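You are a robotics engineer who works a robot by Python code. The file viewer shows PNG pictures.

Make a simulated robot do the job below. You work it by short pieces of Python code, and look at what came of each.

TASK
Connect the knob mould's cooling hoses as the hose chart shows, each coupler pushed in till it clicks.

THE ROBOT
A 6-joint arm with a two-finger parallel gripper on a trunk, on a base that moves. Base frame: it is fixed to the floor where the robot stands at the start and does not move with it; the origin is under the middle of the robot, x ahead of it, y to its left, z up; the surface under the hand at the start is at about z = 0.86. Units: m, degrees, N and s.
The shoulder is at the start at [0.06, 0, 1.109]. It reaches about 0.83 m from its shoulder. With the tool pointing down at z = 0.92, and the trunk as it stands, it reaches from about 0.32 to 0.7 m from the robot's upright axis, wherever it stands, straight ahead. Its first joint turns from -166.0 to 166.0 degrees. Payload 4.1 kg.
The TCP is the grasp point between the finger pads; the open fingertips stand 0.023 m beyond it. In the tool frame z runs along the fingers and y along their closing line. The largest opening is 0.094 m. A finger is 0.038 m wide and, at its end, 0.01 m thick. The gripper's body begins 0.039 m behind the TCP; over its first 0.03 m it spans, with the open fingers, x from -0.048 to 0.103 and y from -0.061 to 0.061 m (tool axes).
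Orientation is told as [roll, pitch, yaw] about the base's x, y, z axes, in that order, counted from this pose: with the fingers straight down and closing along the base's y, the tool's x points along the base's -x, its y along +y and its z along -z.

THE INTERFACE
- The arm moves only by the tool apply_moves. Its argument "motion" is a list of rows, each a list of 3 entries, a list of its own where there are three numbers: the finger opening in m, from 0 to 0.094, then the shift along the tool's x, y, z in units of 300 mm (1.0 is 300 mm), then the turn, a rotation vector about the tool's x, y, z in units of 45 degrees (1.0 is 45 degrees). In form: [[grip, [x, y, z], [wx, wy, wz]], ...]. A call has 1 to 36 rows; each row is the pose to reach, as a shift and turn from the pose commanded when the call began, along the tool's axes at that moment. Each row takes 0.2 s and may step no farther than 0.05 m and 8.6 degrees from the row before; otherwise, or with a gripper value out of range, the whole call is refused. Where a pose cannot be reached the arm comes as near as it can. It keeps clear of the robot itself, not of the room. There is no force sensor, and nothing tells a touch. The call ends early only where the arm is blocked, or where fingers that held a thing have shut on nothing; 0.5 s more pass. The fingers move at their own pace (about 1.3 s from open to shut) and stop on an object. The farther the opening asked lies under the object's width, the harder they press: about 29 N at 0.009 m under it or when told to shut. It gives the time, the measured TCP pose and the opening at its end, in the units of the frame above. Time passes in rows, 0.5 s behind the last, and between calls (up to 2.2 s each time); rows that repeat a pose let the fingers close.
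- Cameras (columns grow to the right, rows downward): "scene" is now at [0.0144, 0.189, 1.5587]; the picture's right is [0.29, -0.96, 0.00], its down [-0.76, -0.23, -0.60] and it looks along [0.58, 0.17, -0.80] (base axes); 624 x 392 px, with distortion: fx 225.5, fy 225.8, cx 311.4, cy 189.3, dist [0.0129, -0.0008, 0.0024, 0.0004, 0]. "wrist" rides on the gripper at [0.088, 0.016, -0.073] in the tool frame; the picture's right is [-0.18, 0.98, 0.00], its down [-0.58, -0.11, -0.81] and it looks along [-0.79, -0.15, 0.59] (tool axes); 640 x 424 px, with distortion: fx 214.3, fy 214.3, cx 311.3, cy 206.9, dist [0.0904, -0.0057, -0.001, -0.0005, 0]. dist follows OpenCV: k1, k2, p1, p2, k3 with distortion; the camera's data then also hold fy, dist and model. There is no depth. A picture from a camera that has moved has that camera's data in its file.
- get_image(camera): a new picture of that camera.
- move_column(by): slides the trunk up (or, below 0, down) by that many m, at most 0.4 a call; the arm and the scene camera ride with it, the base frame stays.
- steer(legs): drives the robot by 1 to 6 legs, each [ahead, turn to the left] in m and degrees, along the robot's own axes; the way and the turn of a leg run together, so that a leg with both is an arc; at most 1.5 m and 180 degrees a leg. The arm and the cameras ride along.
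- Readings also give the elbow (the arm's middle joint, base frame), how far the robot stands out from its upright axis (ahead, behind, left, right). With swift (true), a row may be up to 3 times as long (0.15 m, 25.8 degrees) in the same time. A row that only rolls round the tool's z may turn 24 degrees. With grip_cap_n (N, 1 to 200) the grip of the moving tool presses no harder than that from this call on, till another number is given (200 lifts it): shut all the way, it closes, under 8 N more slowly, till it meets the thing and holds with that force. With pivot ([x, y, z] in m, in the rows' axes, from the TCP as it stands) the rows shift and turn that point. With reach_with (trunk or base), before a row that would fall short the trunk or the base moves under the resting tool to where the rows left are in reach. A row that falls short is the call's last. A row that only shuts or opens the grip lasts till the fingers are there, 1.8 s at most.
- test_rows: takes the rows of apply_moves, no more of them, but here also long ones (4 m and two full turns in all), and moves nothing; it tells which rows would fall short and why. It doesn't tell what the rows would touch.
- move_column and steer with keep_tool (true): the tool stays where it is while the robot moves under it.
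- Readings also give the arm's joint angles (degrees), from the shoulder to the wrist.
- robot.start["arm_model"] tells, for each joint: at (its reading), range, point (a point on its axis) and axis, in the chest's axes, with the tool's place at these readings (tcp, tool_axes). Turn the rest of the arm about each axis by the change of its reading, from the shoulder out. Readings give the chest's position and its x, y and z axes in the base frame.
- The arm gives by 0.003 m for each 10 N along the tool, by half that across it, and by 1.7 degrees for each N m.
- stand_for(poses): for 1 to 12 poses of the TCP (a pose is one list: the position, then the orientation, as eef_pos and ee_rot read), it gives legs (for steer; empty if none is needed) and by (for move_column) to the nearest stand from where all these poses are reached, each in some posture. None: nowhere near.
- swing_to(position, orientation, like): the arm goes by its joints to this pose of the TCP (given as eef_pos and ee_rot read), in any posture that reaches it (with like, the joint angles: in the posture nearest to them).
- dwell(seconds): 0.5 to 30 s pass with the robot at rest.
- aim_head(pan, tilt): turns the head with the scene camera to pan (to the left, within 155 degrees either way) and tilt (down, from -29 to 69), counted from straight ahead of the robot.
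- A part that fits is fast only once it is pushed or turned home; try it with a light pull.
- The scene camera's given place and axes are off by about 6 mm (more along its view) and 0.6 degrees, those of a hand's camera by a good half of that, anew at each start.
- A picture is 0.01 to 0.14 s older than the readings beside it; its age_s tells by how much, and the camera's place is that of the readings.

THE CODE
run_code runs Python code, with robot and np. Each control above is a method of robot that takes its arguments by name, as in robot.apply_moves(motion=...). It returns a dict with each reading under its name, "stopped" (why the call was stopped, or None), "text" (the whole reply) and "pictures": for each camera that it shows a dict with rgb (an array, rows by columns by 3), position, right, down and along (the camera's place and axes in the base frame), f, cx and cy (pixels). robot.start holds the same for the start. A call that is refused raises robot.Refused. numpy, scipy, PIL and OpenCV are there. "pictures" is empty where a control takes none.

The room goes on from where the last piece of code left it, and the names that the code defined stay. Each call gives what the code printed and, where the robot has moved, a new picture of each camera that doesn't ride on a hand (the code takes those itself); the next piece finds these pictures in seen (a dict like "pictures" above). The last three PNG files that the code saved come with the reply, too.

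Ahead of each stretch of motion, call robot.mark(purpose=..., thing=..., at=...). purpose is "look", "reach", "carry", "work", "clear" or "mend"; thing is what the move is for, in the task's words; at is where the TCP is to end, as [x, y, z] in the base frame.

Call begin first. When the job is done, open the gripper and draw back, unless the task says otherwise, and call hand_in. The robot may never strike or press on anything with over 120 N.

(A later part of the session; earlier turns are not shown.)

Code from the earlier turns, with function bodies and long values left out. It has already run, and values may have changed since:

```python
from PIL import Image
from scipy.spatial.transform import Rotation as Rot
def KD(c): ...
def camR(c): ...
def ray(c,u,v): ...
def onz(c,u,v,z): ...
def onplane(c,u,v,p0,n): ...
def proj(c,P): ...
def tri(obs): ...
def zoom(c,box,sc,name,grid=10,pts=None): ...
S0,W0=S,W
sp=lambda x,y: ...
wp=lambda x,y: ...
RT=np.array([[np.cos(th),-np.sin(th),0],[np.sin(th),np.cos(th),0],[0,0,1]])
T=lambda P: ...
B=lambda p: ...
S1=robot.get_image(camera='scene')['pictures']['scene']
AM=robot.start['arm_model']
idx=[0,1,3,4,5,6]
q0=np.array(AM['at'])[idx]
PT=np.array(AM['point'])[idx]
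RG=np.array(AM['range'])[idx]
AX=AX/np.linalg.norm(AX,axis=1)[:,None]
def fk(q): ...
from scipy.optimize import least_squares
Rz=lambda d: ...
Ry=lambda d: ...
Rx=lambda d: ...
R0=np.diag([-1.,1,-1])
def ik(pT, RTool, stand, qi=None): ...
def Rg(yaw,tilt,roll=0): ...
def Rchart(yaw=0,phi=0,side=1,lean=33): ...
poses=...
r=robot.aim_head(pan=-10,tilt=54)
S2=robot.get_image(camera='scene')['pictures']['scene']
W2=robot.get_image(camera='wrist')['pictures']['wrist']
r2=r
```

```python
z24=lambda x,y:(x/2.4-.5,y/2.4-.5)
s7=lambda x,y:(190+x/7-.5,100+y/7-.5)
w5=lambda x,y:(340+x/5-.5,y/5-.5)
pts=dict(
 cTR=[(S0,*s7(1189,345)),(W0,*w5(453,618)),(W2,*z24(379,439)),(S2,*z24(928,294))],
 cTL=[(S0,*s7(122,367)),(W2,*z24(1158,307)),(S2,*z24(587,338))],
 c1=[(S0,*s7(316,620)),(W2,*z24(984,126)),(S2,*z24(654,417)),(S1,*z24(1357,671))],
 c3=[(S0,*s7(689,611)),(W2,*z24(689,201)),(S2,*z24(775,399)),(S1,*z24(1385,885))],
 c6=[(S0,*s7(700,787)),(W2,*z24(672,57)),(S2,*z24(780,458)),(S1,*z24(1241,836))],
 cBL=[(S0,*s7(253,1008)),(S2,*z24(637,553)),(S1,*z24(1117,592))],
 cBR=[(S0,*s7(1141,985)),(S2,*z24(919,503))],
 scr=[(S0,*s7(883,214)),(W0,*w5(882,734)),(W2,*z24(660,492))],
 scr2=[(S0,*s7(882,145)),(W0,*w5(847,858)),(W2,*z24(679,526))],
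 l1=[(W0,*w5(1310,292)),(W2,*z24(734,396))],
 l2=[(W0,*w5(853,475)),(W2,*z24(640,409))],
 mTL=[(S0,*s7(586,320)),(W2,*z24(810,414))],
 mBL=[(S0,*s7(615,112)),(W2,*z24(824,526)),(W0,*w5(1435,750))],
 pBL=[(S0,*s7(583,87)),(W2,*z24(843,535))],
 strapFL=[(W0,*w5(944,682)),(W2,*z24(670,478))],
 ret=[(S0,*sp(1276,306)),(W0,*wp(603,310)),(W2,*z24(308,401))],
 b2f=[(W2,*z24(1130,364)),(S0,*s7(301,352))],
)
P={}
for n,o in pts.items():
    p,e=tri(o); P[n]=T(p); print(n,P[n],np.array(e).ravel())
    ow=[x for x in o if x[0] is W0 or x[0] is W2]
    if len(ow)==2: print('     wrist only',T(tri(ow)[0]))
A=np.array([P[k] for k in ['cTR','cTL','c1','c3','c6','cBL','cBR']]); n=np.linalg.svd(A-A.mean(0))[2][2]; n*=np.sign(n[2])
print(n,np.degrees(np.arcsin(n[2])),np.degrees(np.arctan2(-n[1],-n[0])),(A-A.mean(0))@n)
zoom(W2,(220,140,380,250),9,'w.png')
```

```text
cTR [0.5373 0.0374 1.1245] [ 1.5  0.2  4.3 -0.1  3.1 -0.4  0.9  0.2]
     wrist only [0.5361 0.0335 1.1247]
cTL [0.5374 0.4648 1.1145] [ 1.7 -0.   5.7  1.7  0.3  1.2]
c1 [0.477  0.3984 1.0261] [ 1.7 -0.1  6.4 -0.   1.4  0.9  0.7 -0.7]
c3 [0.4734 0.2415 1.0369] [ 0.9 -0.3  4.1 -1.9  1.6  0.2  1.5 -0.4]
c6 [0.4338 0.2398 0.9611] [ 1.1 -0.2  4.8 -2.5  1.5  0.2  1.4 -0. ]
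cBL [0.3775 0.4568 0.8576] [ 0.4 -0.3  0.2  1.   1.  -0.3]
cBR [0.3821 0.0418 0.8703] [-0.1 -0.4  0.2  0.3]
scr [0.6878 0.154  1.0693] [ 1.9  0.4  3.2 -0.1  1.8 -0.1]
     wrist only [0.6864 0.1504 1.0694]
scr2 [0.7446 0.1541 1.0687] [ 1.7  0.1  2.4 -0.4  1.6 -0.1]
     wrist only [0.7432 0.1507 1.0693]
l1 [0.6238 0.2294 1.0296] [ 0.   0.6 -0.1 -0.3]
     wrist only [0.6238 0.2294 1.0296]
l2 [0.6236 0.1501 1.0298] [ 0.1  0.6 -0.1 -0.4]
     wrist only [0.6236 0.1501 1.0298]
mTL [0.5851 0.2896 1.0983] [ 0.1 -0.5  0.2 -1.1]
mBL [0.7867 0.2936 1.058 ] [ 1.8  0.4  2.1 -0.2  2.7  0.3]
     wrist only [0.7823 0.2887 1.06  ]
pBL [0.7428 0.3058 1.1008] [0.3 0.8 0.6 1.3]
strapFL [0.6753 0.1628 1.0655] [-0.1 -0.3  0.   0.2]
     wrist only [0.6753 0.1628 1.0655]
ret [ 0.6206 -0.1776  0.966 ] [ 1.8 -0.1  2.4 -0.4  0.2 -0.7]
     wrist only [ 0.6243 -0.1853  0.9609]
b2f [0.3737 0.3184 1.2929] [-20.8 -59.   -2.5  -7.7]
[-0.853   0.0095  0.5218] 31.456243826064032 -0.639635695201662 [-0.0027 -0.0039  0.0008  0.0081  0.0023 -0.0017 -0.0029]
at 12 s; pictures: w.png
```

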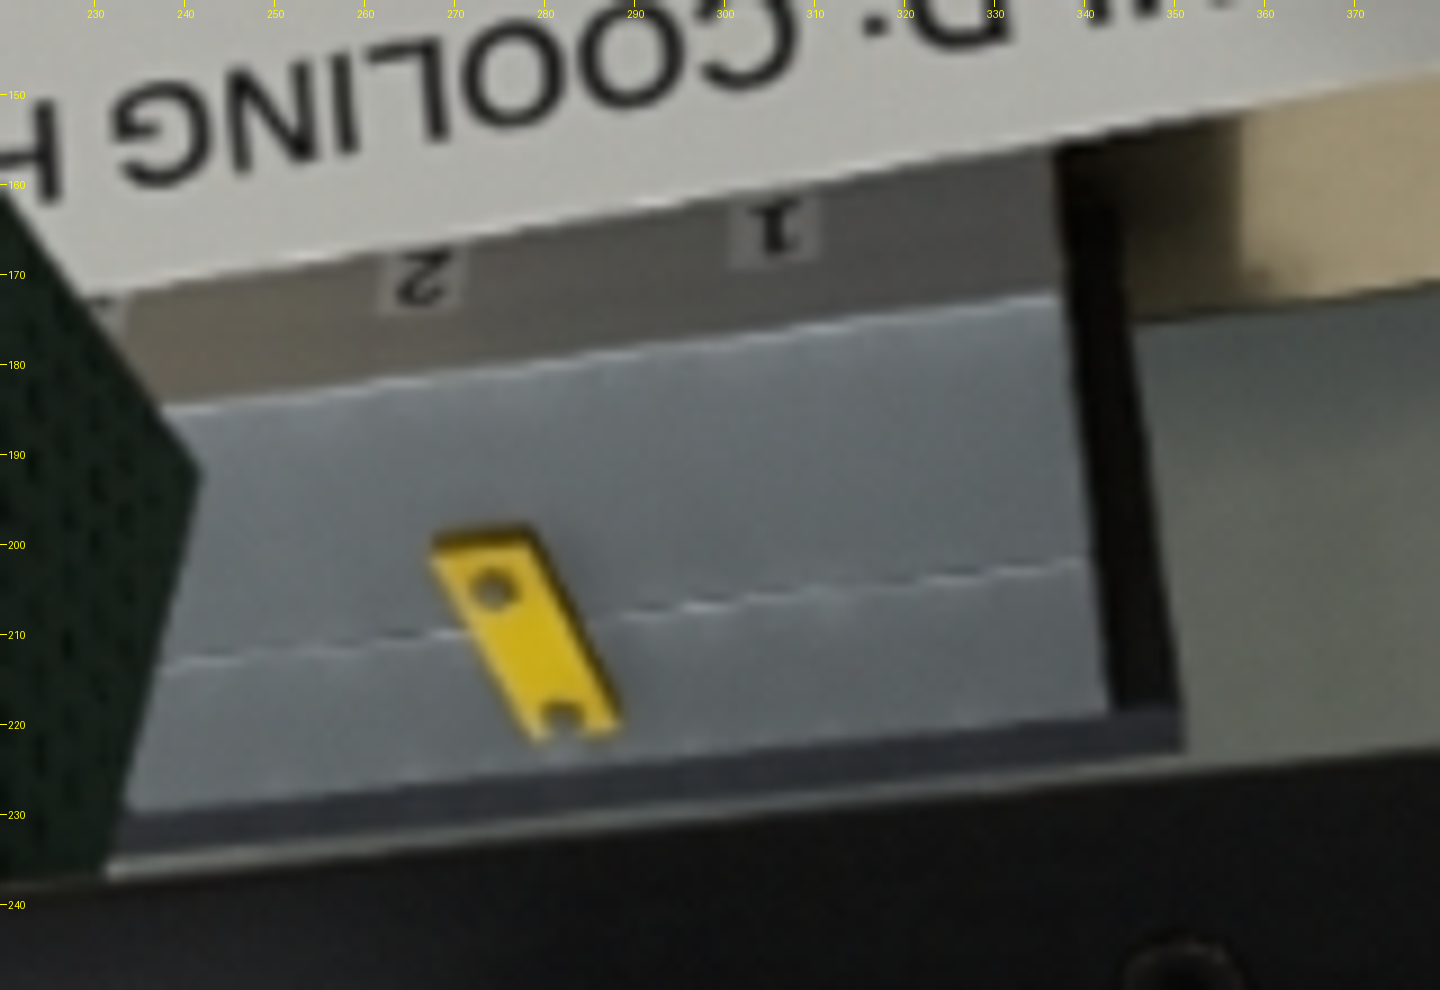

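```python
from scipy.spatial.transform import Slerp
from scipy.ndimage import gaussian_filter1d
def meas(r):
    return T(r['eef_pos']), RT.T@Rot.from_euler('xyz',r['ee_rot'],degrees=True).as_matrix()@R0
st=dict(); st['p'],st['R']=meas(r2); st['g']=0.094; st['r']=r2
def plan(wps,v=0.035,w=7.5,blend=0.8,ease=2.0):
    ps=[st['p']]+[np.array(x[0],float) for x in wps]; Rs=[st['R']]+[x[1] for x in wps]
    gs=[st['g']]
    for x in wps: gs.append(x[2] if len(x)>2 and x[2] is not None else gs[-1])
    vs=[x[3] if len(x)>3 else v for x in wps]
    c=[0]
    for i in range(len(wps)):
        c.append(c[-1]+max(np.linalg.norm(ps[i+1]-ps[i])/vs[i],np.degrees(Rot.from_matrix(Rs[i].T@Rs[i+1]).magnitude())/w,1e-3))
    L=c[-1]; N=1200; s=np.linspace(0,L,N)
    Pp=np.array([np.interp(s,c,np.array(ps)[:,k]) for k in range(3)]).T
    Q=Slerp(c,Rot.from_matrix(np.array(Rs)))(np.clip(s,0,L)).as_quat()
    for i in range(1,N):
        if Q[i]@Q[i-1]<0: Q[i]*=-1
    X=np.c_[Pp,Q]
    if len(wps)>1 and blend>0:
        Xp=np.r_[2*X[0]-X[:0:-1],X,2*X[-1]-X[-2::-1]]
        X=gaussian_filter1d(Xp,min(blend/L*N,N/5),axis=0)[N-1:2*N-1]
    n=max(int(np.ceil(L+ease)),2)
    tt=(np.arange(n)+.5); vel=np.minimum(1,np.minimum(tt,n-tt)/max(ease,1e-3)); u=np.cumsum(vel)/vel.sum()*L
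    out=[]
    for ui in u:
        x=np.array([np.interp(ui,s,X[:,k]) for k in range(7)])
        k=min(np.searchsorted(c,ui-1e-9),len(gs)-1)
        out.append((x[:3],Rot.from_quat(x[3:]).as_matrix(),gs[max(k,1)]))
    return out
def rows_of(seq,p0=None,R0_=None):
    p0=st['p'] if p0 is None else p0; Rr=st['R'] if R0_ is None else R0_
    return [[float(g),[float(a) for a in Rr.T@(p-p0)/0.3],[float(a) for a in np.degrees(Rot.from_matrix(Rr.T@R).as_rotvec())/45]] for p,R,g in seq]
def stand():
    r=st['r']; c=T(r['chest position']); return (c[0],c[1],np.degrees(np.arctan2(r['chest axes'][0][1],r['chest axes'][0][0]))-17,c[2])
def check(seq,every=3):
    q=np.array(st['r']['joint angles'])[idx]
    for i,(p,R,g) in enumerate(seq):
        q,e=ik(p,R,stand(),q)
        if i%every==0 or i==len(seq)-1 or e>0.001: print(i,p,q,e)
    if len(seq)<=36: print(robot.test_rows(motion=rows_of(seq))['text'])
    else: print(robot.test_rows(motion=rows_of(seq[::-1][::2][::-1]))['text'])
def run(seq,**kw):
    for k in range(0,len(seq),36):
        ch=seq[k:k+36]
        r=robot.apply_moves(motion=rows_of(ch),**kw); st['r']=r
        st['p'],st['R'],st['g']=ch[-1]
        p,R=meas(r)
        print('t',r['time'],'meas',p,'err mm',np.round((p-st['p'])*1000,1),'rot err',np.round(np.degrees(Rot.from_matrix(R@st['R'].T).as_rotvec()),2),'grip',r['grip_width'],'q',r['joint angles'],'stopped',r['stopped'])
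        if r['stopped']:
            print(r['text']); st['p'],st['R']=p,R; raise RuntimeError('stopped')
    return r
def go(wps,kw={},**k): return run(plan(wps,**k),**kw)
def grip(g,**kw): return run([(st['p'],st['R'],g)],**kw)
shots=[]
def shot(name='w.png',box=(0,0,640,424),sc=2.4,grid=20):
    c=robot.get_image(camera='wrist')['pictures']['wrist']; c['tcp'],c['R']=meas(st['r']); c['cmd']=(st['p'].copy(),st['R'].copy()); shots.append(c)
    if name: zoom(c,box,sc,name,grid=grid)
    print('shot',len(shots)-1); return c
Rc=Rchart(lean=30.5); up=-Rc[:,2]
top=np.array([0.537,0.25,1.12])
seq=plan([(top+up*0.075,Rc,0.05)])
check(seq)
```

```text
0 [0.4337 0.2767 1.2683] [-10.7   0.7  91.2  -0.5  88.6  12.3] 0.0
3 [0.4642 0.2709 1.2502] [-10.3   9.8  83.8  -3.3  93.5  30.5] 0.0
6 [0.4975 0.2646 1.2305] [ -9.   20.6  73.4  -4.2 100.8  49.5] 0.0
9 [0.5307 0.2584 1.2109] [ -7.1  32.5  59.9  -2.9 109.7  68.2] 0.0
11 [0.5529 0.2542 1.1977] [ -5.6  40.2  50.5  -0.8 115.   81.1] 0.0038
12 [0.564  0.2521 1.1912] [ -4.8  42.3  48.6   0.7 115.   87.8] 0.0116
13 [0.5723 0.2505 1.1863] [ -4.1  43.9  47.2   1.9 115.   92.9] 0.0172
14 [0.5751 0.25   1.1846] [ -3.9  44.4  46.7   2.4 115.   94.6] 0.019
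would fall short: row 13, 14, 15 (row 13: joint 5 at its end (1 is at the shoulder); short by 0.014 m and 7.0 degrees; the last pose is in reach with the trunk moved by 0.05 m; with reach_with the robot looks for a place from which the rows are in reach)
at 12 s; pictures: scene
```

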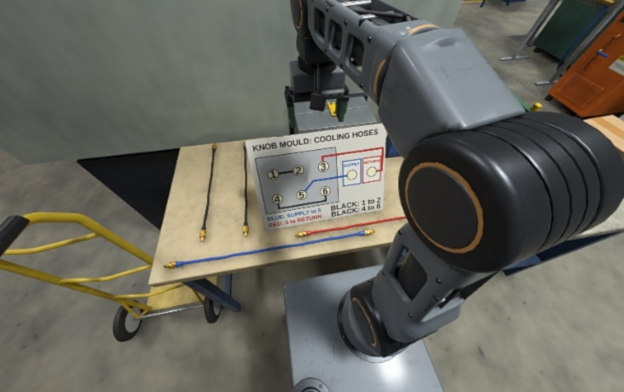

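```python
p,e=tri([(S0,58,146),(S1,600,99),(S2,76,159.5)]); print('mat corner at wall',T(p),e)
robot.mark(purpose='reach',thing='hose chart',at=[float(x) for x in B(top-up*0.025)])
r=robot.move_column(by=0.05); st['r']=r; st['p'],st['R']=meas(r); print(r['text'])
seq=plan([(top+up*0.04+[-0.012,0,0.03],Rchart(yaw=8,lean=26),0.05),(top+up*0.035,Rc,0.05)])
check(seq)
```

```text
mat corner at wall [0.5988 0.9483 1.0605] [array([6.7, 5.3]), array([ 12.3, -12.3]), array([6.8, 1.2])]
time: 12.9
eef_pos: [0.3306, 0.3903, 1.3189]
ee_rot: [-0.1, 0.0, 17.1]
grip_width: 0.0939
joint angles: [-10.6, -0.3, 0.0, 92.1, 0.0, 88.2, 10.6]
elbow: [0.0312, 0.2328, 1.4709]
trunk travel left (down, up): [-0.589, 0.001]
robot x, y, heading: [-0.059, 0.1999, 17.0]
stands out: [0.474, 0.264, 0.276, 0.268]
chest position: [-0.057, 0.2001, 1.1582]
chest axes: [[0.956, 0.2935, 0.0], [-0.2935, 0.956, -0.0002], [0.0, 0.0002, 1.0]]
head pan, tilt: [-10.1, 54.0]
0 [0.4327 0.276  1.316 ] [-10.6   0.4  91.9  -0.5  88.2  12.3] 0.0
3 [0.4597 0.2698 1.2845] [-10.4   8.3  88.1  -3.5  89.9  31.1] 0.0
6 [0.4891 0.263  1.2502] [-9.2 18.1 81.8 -4.6 93.6 50.8] 0.0
9 [0.5185 0.2562 1.2158] [-7.4 28.6 73.2 -3.7 98.5 70. ] 0.0
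12 [0.5468 0.2505 1.174 ] [ -5.   40.3  62.9  -0.2 104.1  88.6] 0.0
14 [0.5548 0.25   1.1502] [ -4.1  45.2  59.4   2.2 105.8  94.2] 0.0
every row is in reach
at 13 s; pictures: scene
```

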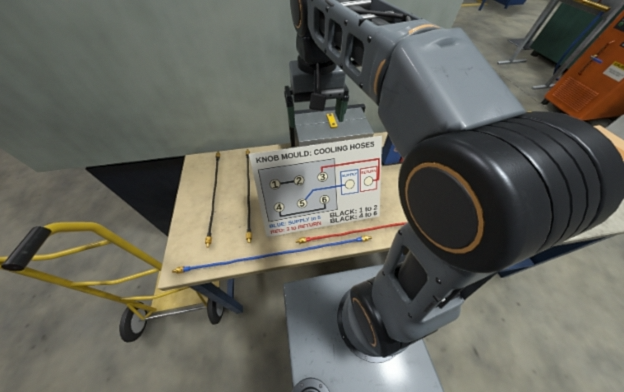

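```python
W0['tcp'],W0['R']=meas(robot.start); W2['tcp'],W2['R']=meas(r2)
W3=shot(None)
run(seq); c=shot()
a=Image.fromarray(S0['rgb']).crop((0,60,200,260)); b=Image.fromarray(S1['rgb']).crop((424,20,624,220)); d=Image.fromarray(S2['rgb']).crop((0,60,200,260))
im=Image.new('RGB',(600,200)); [im.paste(x,(200*i,0)) for i,x in enumerate((a,b,d))]; im.resize((1800,600),Image.BICUBIC).save('s.png')
```

```text
shot 0
t 16.3 meas [0.5553 0.2491 1.1509] err mm [ 0.5 -0.9  0.7] rot err [ 0.3 -0.  -0.1] grip 0.0494 q [-3.9, 45.1, 0.0, 59.5, 2.3, 105.8, 94.0] stopped None
shot 1
at 16 s; pictures: scene, w.png, s.png
```

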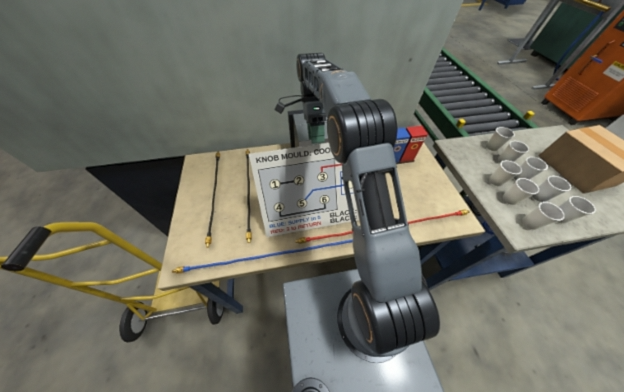

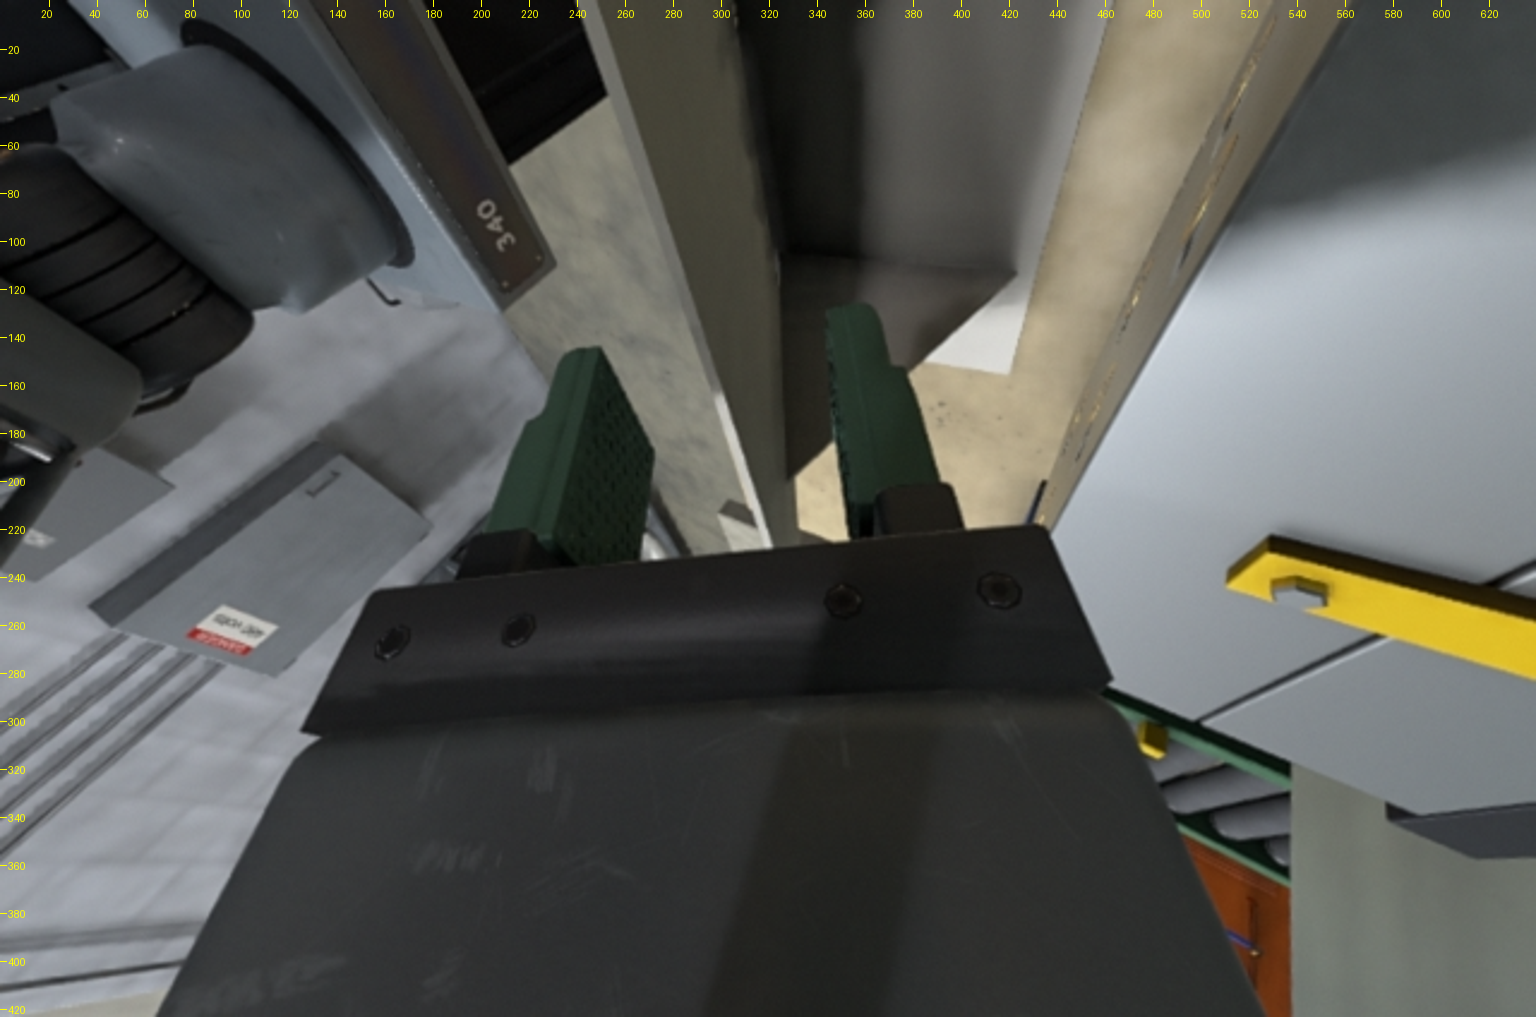

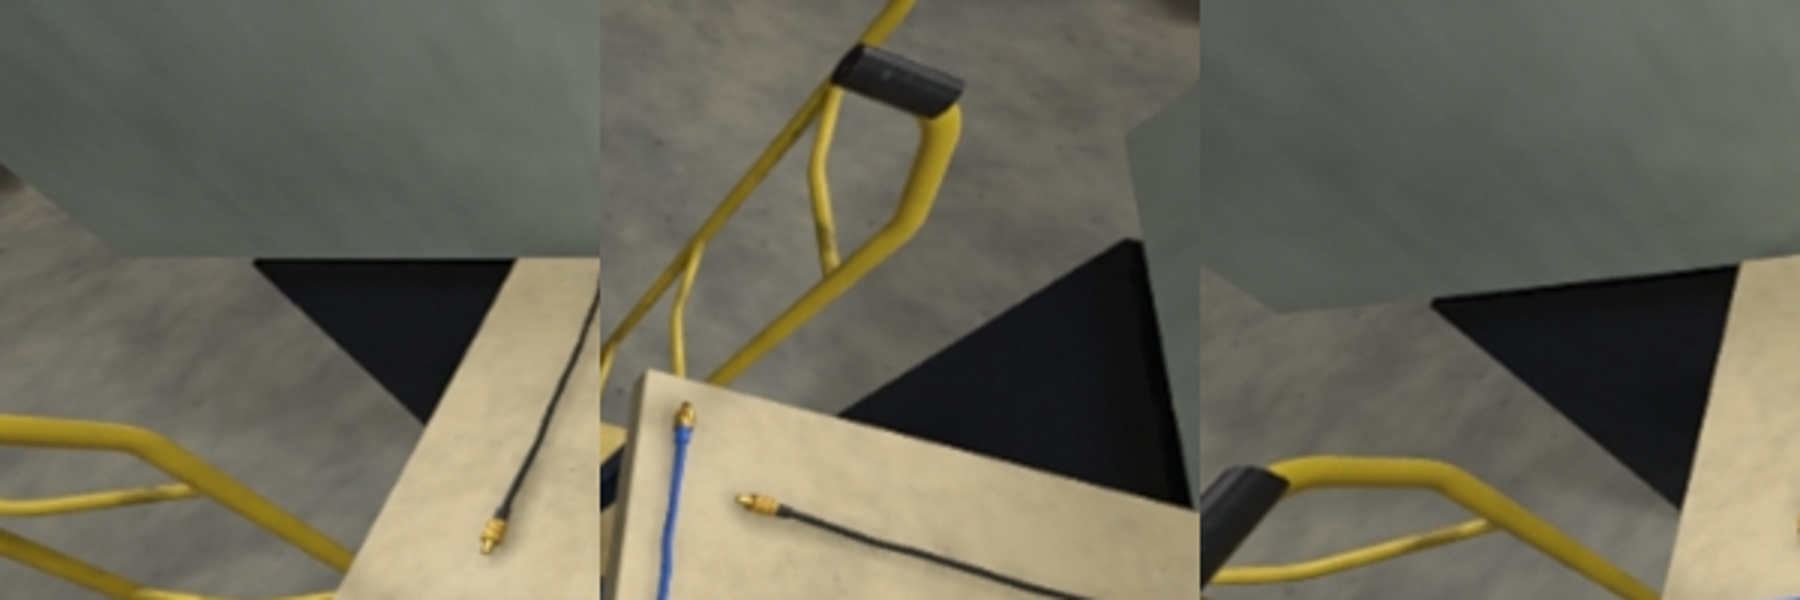

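```python
c=shots[1]
def enh(c,g=0.6):
    d=dict(c); d['rgb']=(255*(c['rgb']/255.)**g).astype(np.uint8); return d
zoom(enh(c),(220,0,500,240),5,'w.png')
def onpl(c,u,v,p0,n): return T(onplane(c,u,v,B(p0),B(n)))
for a in [(585,0),(735,0),(690,300),(780,300),(757,548),(800,540)]:
    p=onpl(c,*z24(*a),top,up); print(a,p,Rc.T@(p-st['p']))
for a in [(1107,0),(1010,374),(925,362),(1018,273),(780,253)]: print(a,T(onz(c,*z24(*a),0.862)))
print(T(tri([(S0,39,145),(S1,599,65),(S2,27,164)])[0]))
```

```text
(585, 0) [0.5271 0.3201 1.1258] [ 0.0701 -0.0115  0.035 ]
(735, 0) [0.5462 0.3164 1.1146] [0.0664 0.0106 0.035 ]
(690, 300) [0.5288 0.2712 1.1248] [ 0.0212 -0.0095  0.035 ]
(780, 300) [0.5465 0.2675 1.1144] [0.0175 0.011  0.035 ]
(757, 548) [0.5256 0.1582 1.1267] [-0.0918 -0.0132  0.035 ]
(800, 540) [0.5411 0.1612 1.1176] [-0.0888  0.0048  0.035 ]
(1107, 0) [0.5657 0.2422 0.862 ]
(1010, 374) [0.5736 0.0406 0.862 ]
(925, 362) [0.5104 0.0371 0.862 ]
(1018, 273) [0.561  0.1199 0.862 ]
(780, 253) [0.386  0.1151 0.862 ]
[0.8726 1.4234 0.8365]
at 16 s; pictures: w.png
```

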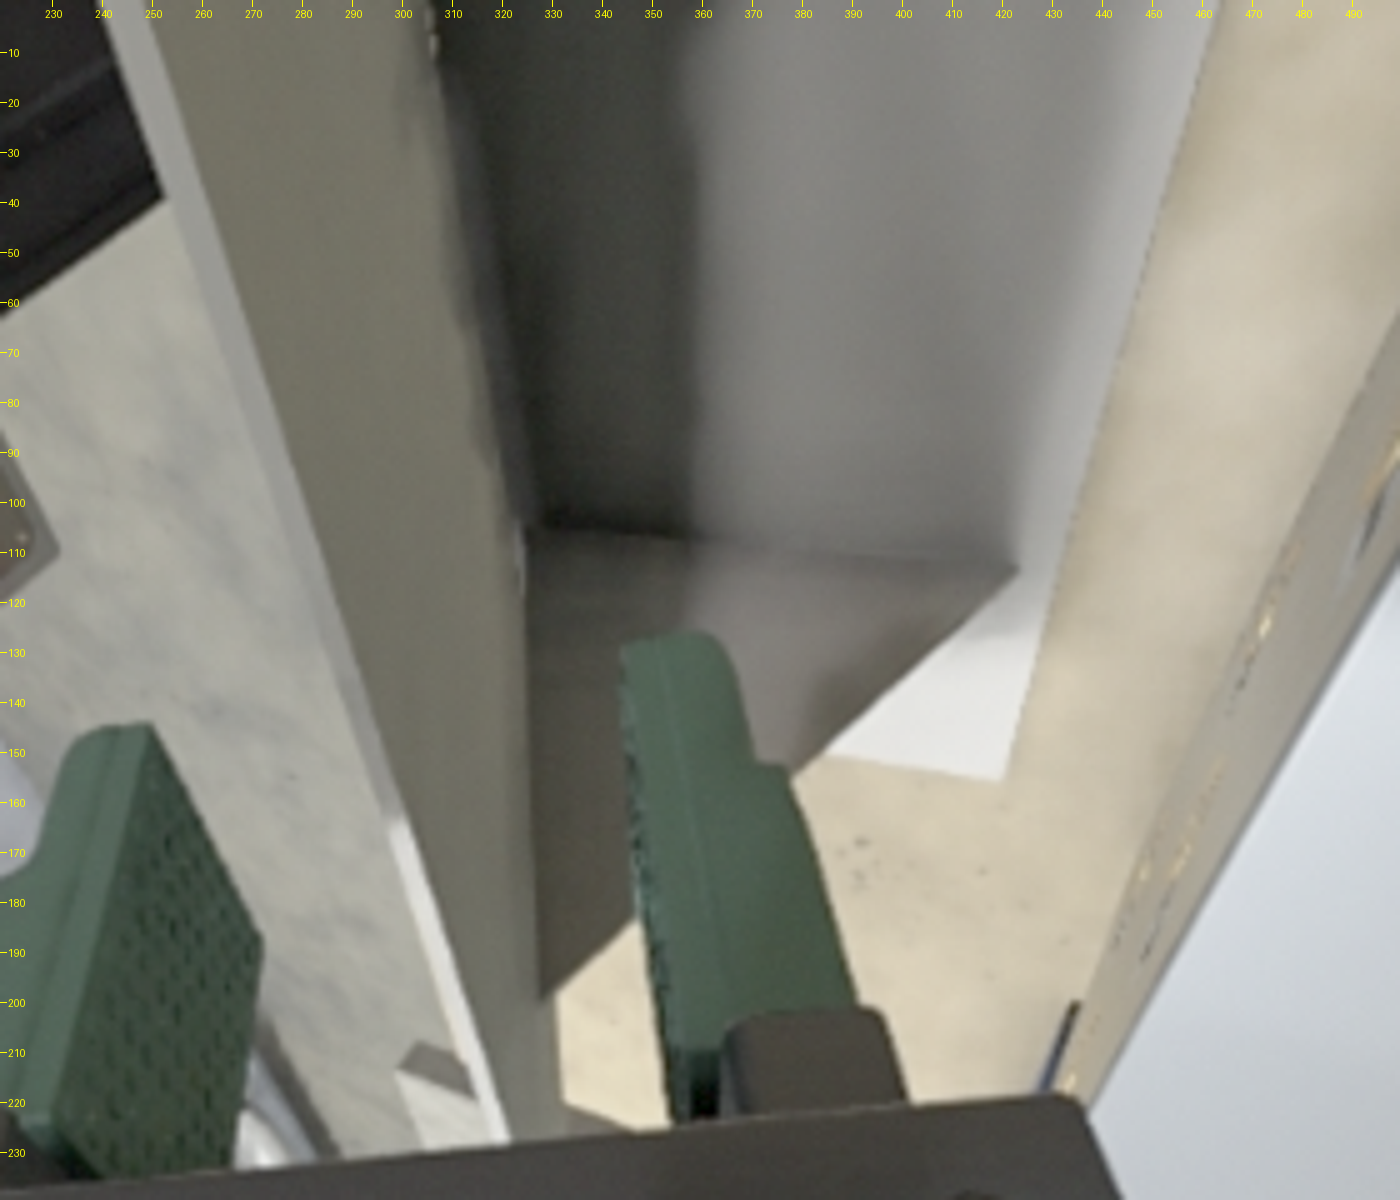

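```python
def plane_of(c,a,b):
    o,d1=ray(c,*a); _,d2=ray(c,*b); n=np.cross(d1,d2); return T(o),T(n/np.linalg.norm(n))
o1,n1=plane_of(shots[1],(239,0),(316,228))
o1b,n1b=plane_of(shots[1],(248,0),(321,228))
TR=onpl(W2,*z24(379,439),o1,n1); TL=onpl(W2,*z24(1158,307),o1,n1); print(TR,TL,np.linalg.norm(TR-TL),np.degrees(np.arctan2((TR-TL)[0],(TL-TR)[1])))
mid=(TR+TL)/2; print(mid,(mid-o1b)@n1b)
for a in [(306,0),(324,104),(419.5,155),(461,0)]: print(T(onz(shots[1],*a,0.862)))
print(onpl(W2,*z24(347,0),mid,[-np.cos(np.radians(30)),0.02,.5]),onpl(W2,*z24(1115,0),mid,[-np.cos(np.radians(30)),0.02,.5]))
```

```text
[0.5319 0.0401 1.1307] [0.5241 0.4496 1.1258] 0.40961389671327486 1.0969667391457414
[0.528  0.2448 1.1283] 0.003755975840122797
[0.3781 0.2565 0.862 ]
[0.3851 0.1168 0.862 ]
[0.5721 0.041  0.862 ]
[0.5661 0.2418 0.862 ]
[0.3963 0.0433 0.9082] [0.4526 0.4521 0.9894]
at 16 s; pictures: none, as the robot has not moved
```

```python
Rc=Rchart(yaw=1.3,lean=29.8); up=-Rc[:,2]
top=np.array([0.5297,0.247,1.127]); G=top-up*0.027
robot.mark(purpose='reach',thing='hose chart',at=[float(x) for x in B(G)])
go([(top+up*0.015,Rc,0.035),(G,Rc,0.035)],v=0.02)
grip(0.0)
c=shot()
```

```text
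t 17.9 meas [0.5162 0.2477 1.1046] err mm [-0.1  1.   1. ] rot err [ 0.1  0.  -0.1] grip 0.0347 q [-4.3, 39.1, 0.0, 77.9, 1.6, 92.8, 92.8] stopped None
t 19.4 meas [0.5184 0.2478 1.104 ] err mm [2.1 1.1 0.4] rot err [-0.1 -0.2 -0.1] grip 0.0028 q [-4.3, 39.1, 0.0, 77.8, 1.6, 92.7, 92.8] stopped None
shot 2
at 19 s; pictures: scene, w.png
```

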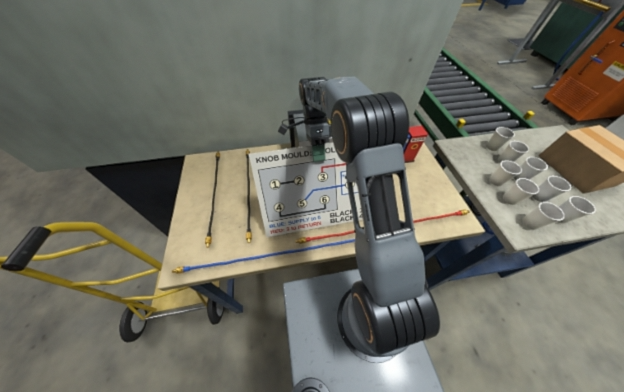

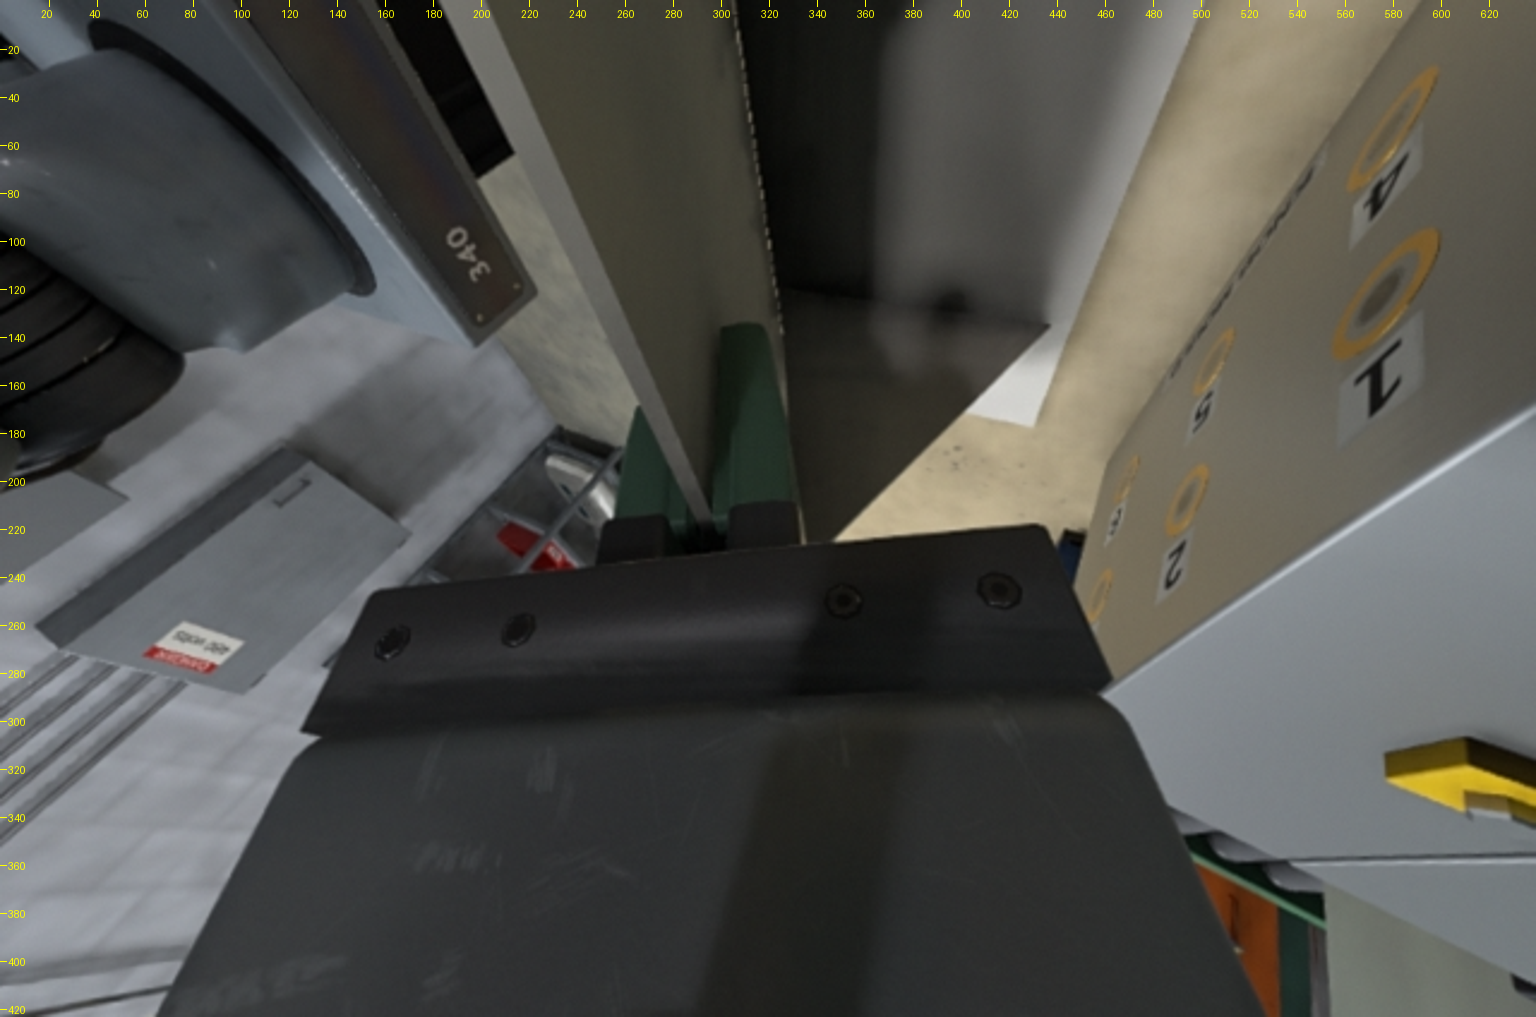

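```python
Sa=robot.get_image(camera='scene')['pictures']['scene']
robot.mark(purpose='carry',thing='hose chart',at=[float(x) for x in B(G+up*0.012)])
go([(G+up*0.012,Rc,0.0)],v=0.005,ease=1)
c=shot()
Sb=robot.get_image(camera='scene')['pictures']['scene']
d=np.abs(Sa['rgb'].astype(int)-Sb['rgb']).clip(0,85).astype(np.uint8)*3
Image.fromarray(d).crop((200,40,460,280)).resize((1040,960)).save('d.png')
```

```text
t 20.6 meas [0.5235 0.2481 1.1129] err mm [ 1.3  1.3 -1.1] rot err [-0.1 -0.2 -0.1] grip 0.0028 q [-4.2, 39.5, 0.0, 75.3, 1.5, 94.8, 92.7] stopped None
shot 3
at 21 s; pictures: scene, w.png, d.png
```

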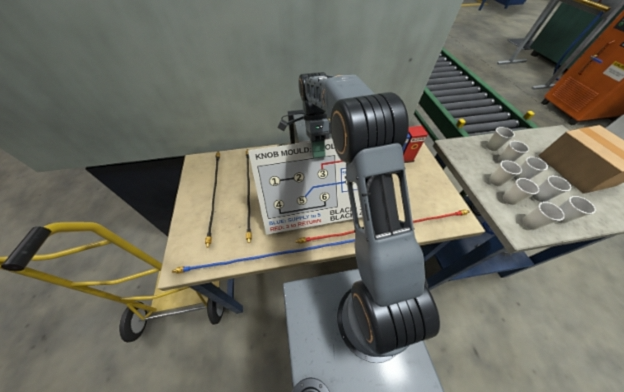

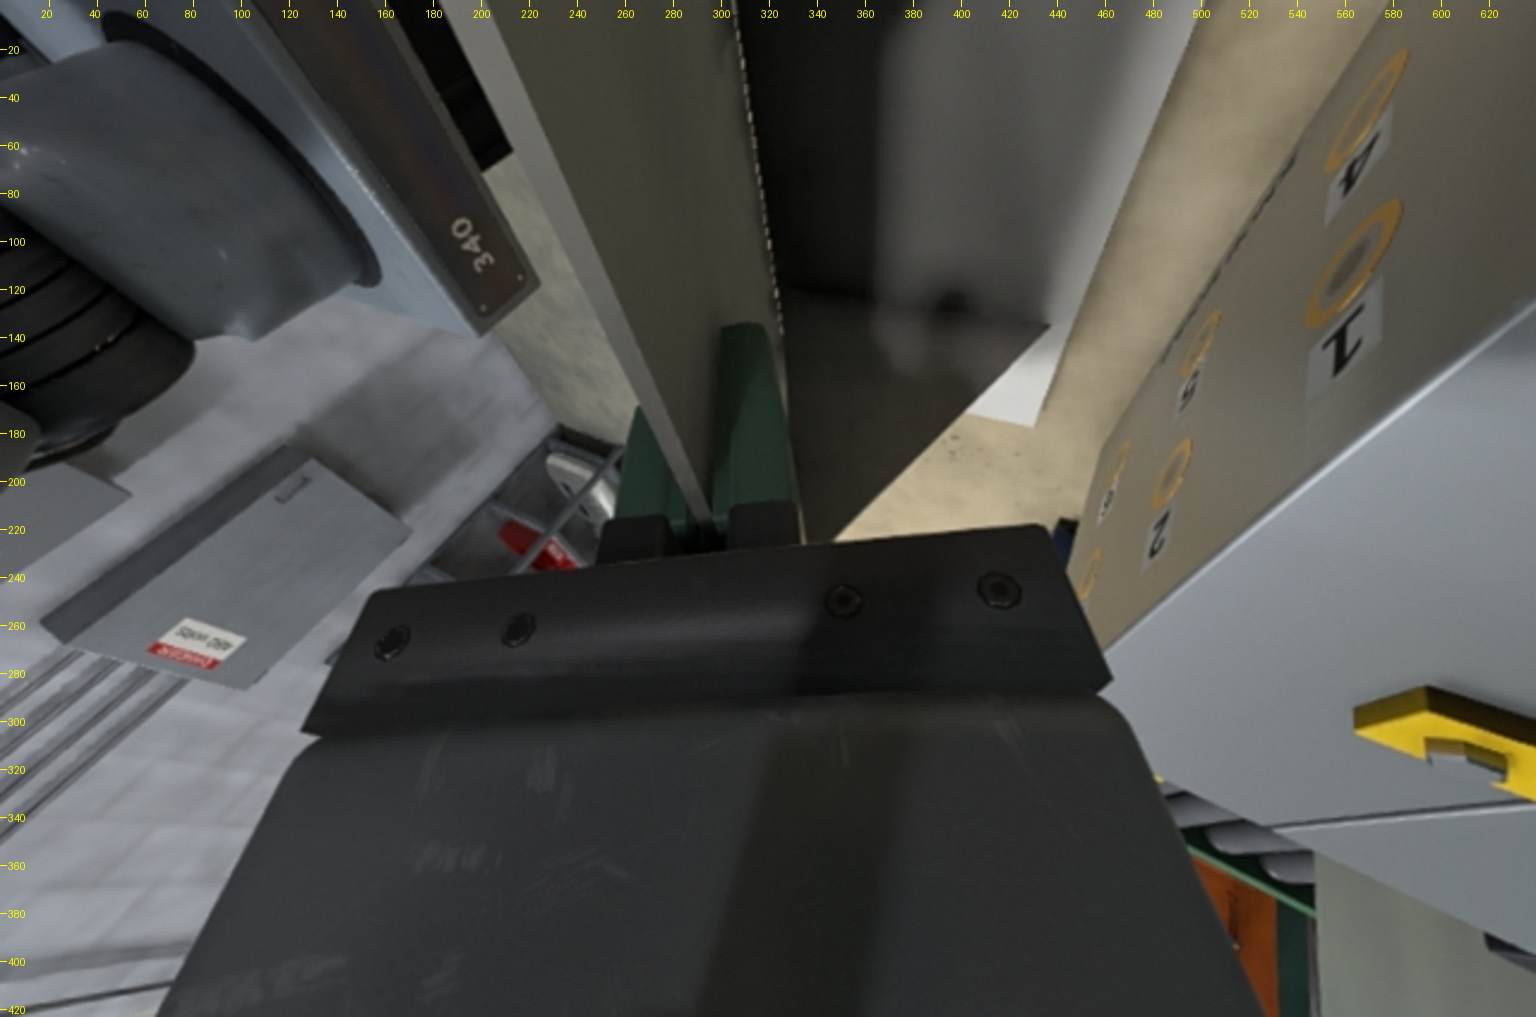

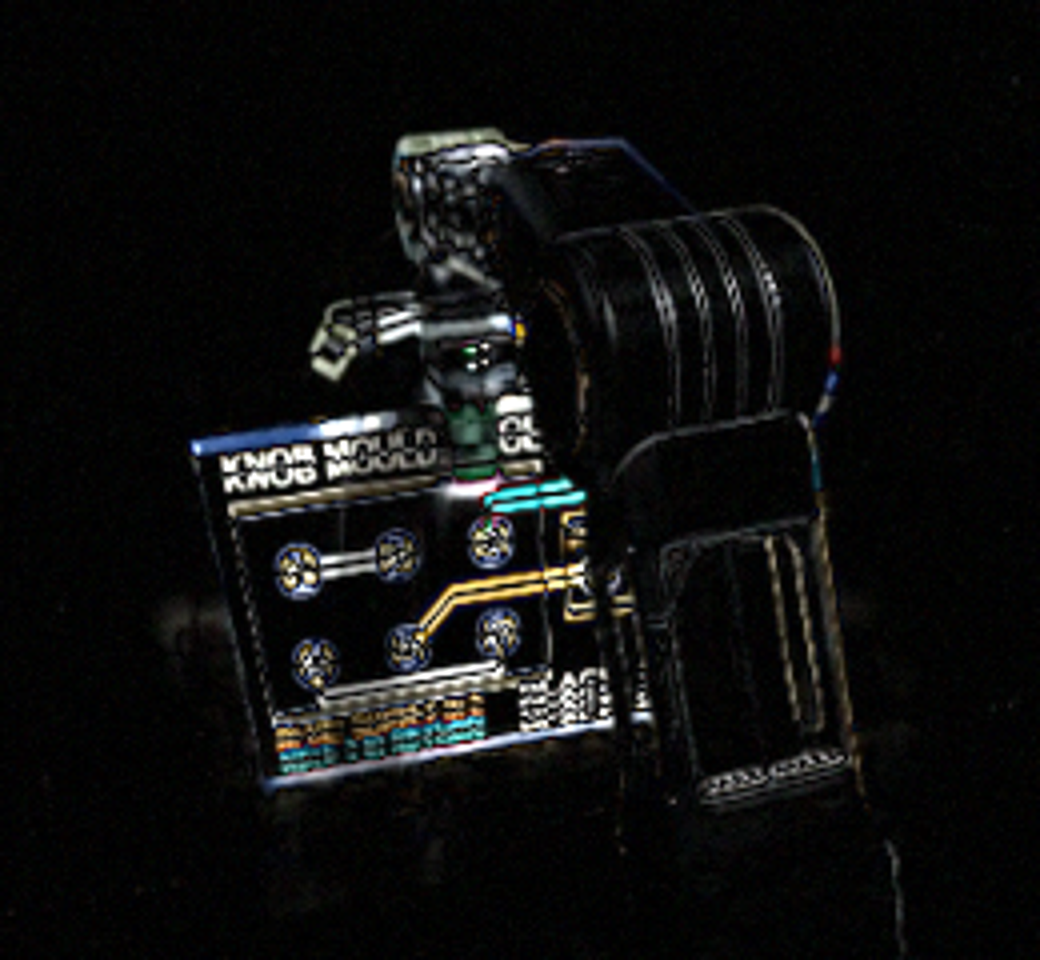

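```python
# chart points in tool frame
cp=[]
for b_ in np.linspace(-.212,.212,13):
    for s_ in np.linspace(-0.027,0.283,9): cp.append(Rc.T@(Rz(1.3)@np.array([0,b_,0])-up*s_))
    for a_ in np.linspace(-.142,.052,5): cp.append(Rc.T@(Rz(1.3)@np.array([a_,b_,-.243])))
cp=np.array(cp)
def joints_xyz(q,stn):
    out=[]
    for j in (1,2,3,4):
        p=PT[j].copy()
        for i in range(j-1,-1,-1):
            p=PT[i]+Rot.from_rotvec(AX[i]*np.radians(q[i]-q0[i])).as_matrix()@(p-PT[i])
        out.append(Rz(stn[2])@p+[stn[0],stn[1],stn[3]])
    return out
def segd(P,a,b):
    t=np.clip((P-a)@(b-a)/((b-a)@(b-a)),0,1); return np.linalg.norm(P-a-t[:,None]*(b-a),axis=1).min()
def check_chart(seq):
    q=np.array(st['r']['joint angles'])[idx]
    for i,(p,R,g) in enumerate(seq):
        q,e=ik(p,R,stand(),q); J=joints_xyz(q,stand()); C=p+cp@R.T
        dm=np.linalg.norm(np.maximum(0,np.maximum(np.array([.622,-0.005,.8])-C,C-np.array([.81,.305,1.07]))),axis=1).min()
        print(i,p,q,e,'amax %.3f amin %.3f zmin %.3f mould %.3f upper %.3f fore %.3f'%(C[:,0].max(),C[:,0].min(),C[:,2].min(),dm,segd(C,J[0],J[1]),segd(C,J[1],J[3])))
wps=[([.505,.247,1.17],Rc),([.49,.247,1.345],Rchart(yaw=5,lean=21)),([.535,.245,1.355],Rchart(yaw=60,lean=27)),([.555,.23,1.35],Rchart(yaw=135,lean=29.8)),([.64,.205,1.345],Rchart(yaw=180,lean=29.8)),([.676,.20,1.33],Rchart(yaw=180,lean=29.8))]
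seq=plan(wps,v=0.04,w=7.8,blend=0.6); print(len(seq)); check_chart(seq); print(robot.test_rows(motion=rows_of(seq[:36]))['text'])
```

```text
32
0 [0.5194 0.2469 1.1233] [-4.2 38.4 75.6  1.5 95.8 92.8] 0.0 amax 0.576 amin 0.373 zmin 0.878 mould 0.046 upper 0.341 fore 0.146
1 [0.5113 0.2469 1.1515] [-4.3 35.1 76.1  1.5 98.5 92.9] 0.0 amax 0.569 amin 0.365 zmin 0.906 mould 0.053 upper 0.334 fore 0.145
2 [0.5039 0.247  1.1896] [ -4.5  31.3  75.3   1.4 102.1  92.7] 0.0 amax 0.567 amin 0.360 zmin 0.941 mould 0.055 upper 0.325 fore 0.142
3 [0.5    0.247  1.2285] [ -4.6  28.3  72.8   1.1 105.7  92.2] 0.0 amax 0.574 amin 0.361 zmin 0.976 mould 0.048 upper 0.315 fore 0.139
4 [0.4967 0.247  1.2674] [ -4.8  26.1  69.1   0.7 109.7  91.6] 0.0 amax 0.581 amin 0.364 zmin 1.010 mould 0.041 upper 0.305 fore 0.135
5 [0.4934 0.247  1.3058] [ -5.   24.8  64.1   0.4 114.   90.9] 0.0 amax 0.590 amin 0.366 zmin 1.045 mould 0.033 upper 0.294 fore 0.130
6 [0.4924 0.2469 1.3359] [ -5.4  23.   61.7  -0.6 115.   88.6] 0.0082 amax 0.602 amin 0.362 zmin 1.073 mould 0.038 upper 0.290 fore 0.125
7 [0.4964 0.2467 1.3459] [ -6.2  23.   60.4  -3.1 115.   82.6] 0.0141 amax 0.626 amin 0.346 zmin 1.082 mould 0.044 upper 0.288 fore 0.123
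8 [0.5025 0.2464 1.3478] [ -7.2  23.8  59.   -6.4 115.   75.1] 0.017 amax 0.653 amin 0.326 zmin 1.084 mould 0.042 upper 0.281 fore 0.122
9 [0.5087 0.2462 1.3491] [ -8.2  24.8  57.6  -9.7 115.   67.5] 0.0184 amax 0.678 amin 0.310 zmin 1.087 mould 0.040 upper 0.268 fore 0.118
10 [0.5149 0.2459 1.3505] [ -9.2  25.9  56.  -12.9 115.   59.7] 0.0186 amax 0.700 amin 0.298 zmin 1.090 mould 0.037 upper 0.248 fore 0.115
11 [0.5211 0.2456 1.3519] [-10.1  27.   54.2 -16.1 115.   51.9] 0.0175 amax 0.720 amin 0.289 zmin 1.093 mould 0.036 upper 0.224 fore 0.111
12 [0.5272 0.2453 1.3533] [-10.9  28.1  52.3 -19.1 115.   44.1] 0.0153 amax 0.735 amin 0.285 zmin 1.097 mould 0.032 upper 0.195 fore 0.106
13 [0.5329 0.2449 1.3544] [-11.6  29.3  50.3 -21.9 115.   36.3] 0.0114 amax 0.748 amin 0.285 zmin 1.101 mould 0.032 upper 0.166 fore 0.097
14 [0.5364 0.2438 1.3546] [-12.2  30.4  48.4 -24.3 115.   28.7] 0.0044 amax 0.756 amin 0.290 zmin 1.102 mould 0.033 upper 0.137 fore 0.086
15 [0.5386 0.2423 1.3541] [-12.7  29.6  49.4 -26.  112.8  21.8] 0.0 amax 0.761 amin 0.299 zmin 1.102 mould 0.034 upper 0.120 fore 0.078
16 [0.5406 0.2408 1.3536] [-13.1  27.3  53.3 -27.1 108.3  15.7] 0.0 amax 0.761 amin 0.312 zmin 1.102 mould 0.034 upper 0.114 fore 0.071
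17 [0.5426 0.2393 1.3531] [-13.4  24.9  57.  -28.  103.7   9.6] 0.0 amax 0.758 amin 0.329 zmin 1.102 mould 0.034 upper 0.119 fore 0.077
18 [0.5447 0.2378 1.3526] [-13.5  22.6  60.6 -28.5  99.    3.4] 0.0 amax 0.772 amin 0.330 zmin 1.102 mould 0.034 upper 0.133 fore 0.093
19 [0.5467 0.2362 1.3521] [-13.4  20.3  64.1 -28.7  94.3  -2.8] 0.0 amax 0.787 amin 0.329 zmin 1.102 mould 0.034 upper 0.156 fore 0.114
20 [0.5487 0.2347 1.3516] [-13.1  18.1  67.3 -28.6  89.7  -9.2] 0.0 amax 0.798 amin 0.333 zmin 1.102 mould 0.034 upper 0.183 fore 0.139
21 [0.5508 0.2332 1.3511] [-12.7  16.   70.4 -28.   85.  -15.9] 0.0 amax 0.805 amin 0.340 zmin 1.103 mould 0.034 upper 0.213 fore 0.150
22 [0.5529 0.2316 1.3506] [-12.   14.1  73.1 -26.9  80.5 -22.9] 0.0 amax 0.808 amin 0.352 zmin 1.104 mould 0.034 upper 0.245 fore 0.150
23 [0.5573 0.2296 1.35  ] [-11.   12.8  75.  -25.3  76.2 -30.6] 0.0 amax 0.808 amin 0.369 zmin 1.104 mould 0.034 upper 0.279 fore 0.150
24 [0.5683 0.2261 1.3492] [ -9.4  13.   74.9 -22.6  72.3 -39.3] 0.0 amax 0.811 amin 0.397 zmin 1.104 mould 0.034 upper 0.314 fore 0.150
25 [0.5825 0.2219 1.3484] [ -7.5  14.1  73.6 -19.1  69.1 -48.8] 0.0 amax 0.812 amin 0.430 zmin 1.103 mould 0.033 upper 0.348 fore 0.150
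26 [0.5969 0.2177 1.3475] [ -5.5  15.6  71.7 -14.9  66.7 -58.9] 0.0 amax 0.810 amin 0.467 zmin 1.102 mould 0.032 upper 0.378 fore 0.150
27 [0.6113 0.2134 1.3467] [ -3.5  17.6  69.1 -10.1  65.2 -69.3] 0.0 amax 0.804 amin 0.506 zmin 1.101 mould 0.031 upper 0.398 fore 0.150
28 [0.626  0.2092 1.3457] [ -1.5  20.1  65.8  -5.1  64.7 -79.8] 0.0 amax 0.795 amin 0.546 zmin 1.100 mould 0.030 upper 0.410 fore 0.150
29 [0.6454 0.2048 1.3415] [  0.1  24.2  60.5  -1.   65.5 -88. ] 0.0 amax 0.794 amin 0.587 zmin 1.096 mould 0.026 upper 0.412 fore 0.150
30 [0.6676 0.2012 1.3333] [  0.8  29.5  53.9   0.3  66.8 -90.5] 0.0 amax 0.810 amin 0.615 zmin 1.088 mould 0.018 upper 0.409 fore 0.150
31 [0.676 0.2   1.33 ] [  0.9  31.6  51.2   0.5  67.4 -90.9] 0.0 amax 0.818 amin 0.624 zmin 1.084 mould 0.016 upper 0.407 fore 0.150
would fall short: row 7, 8, 9, 10, 11, 12, 13, 14, 15, 16 (row 7: joint 5 at its end (1 is at the shoulder); short by 0.018 m and 1.0 degrees; another posture of the arm reaches the last pose; with reach_with the robot looks for a place from which the rows are in reach)
at 21 s; pictures: scene
```

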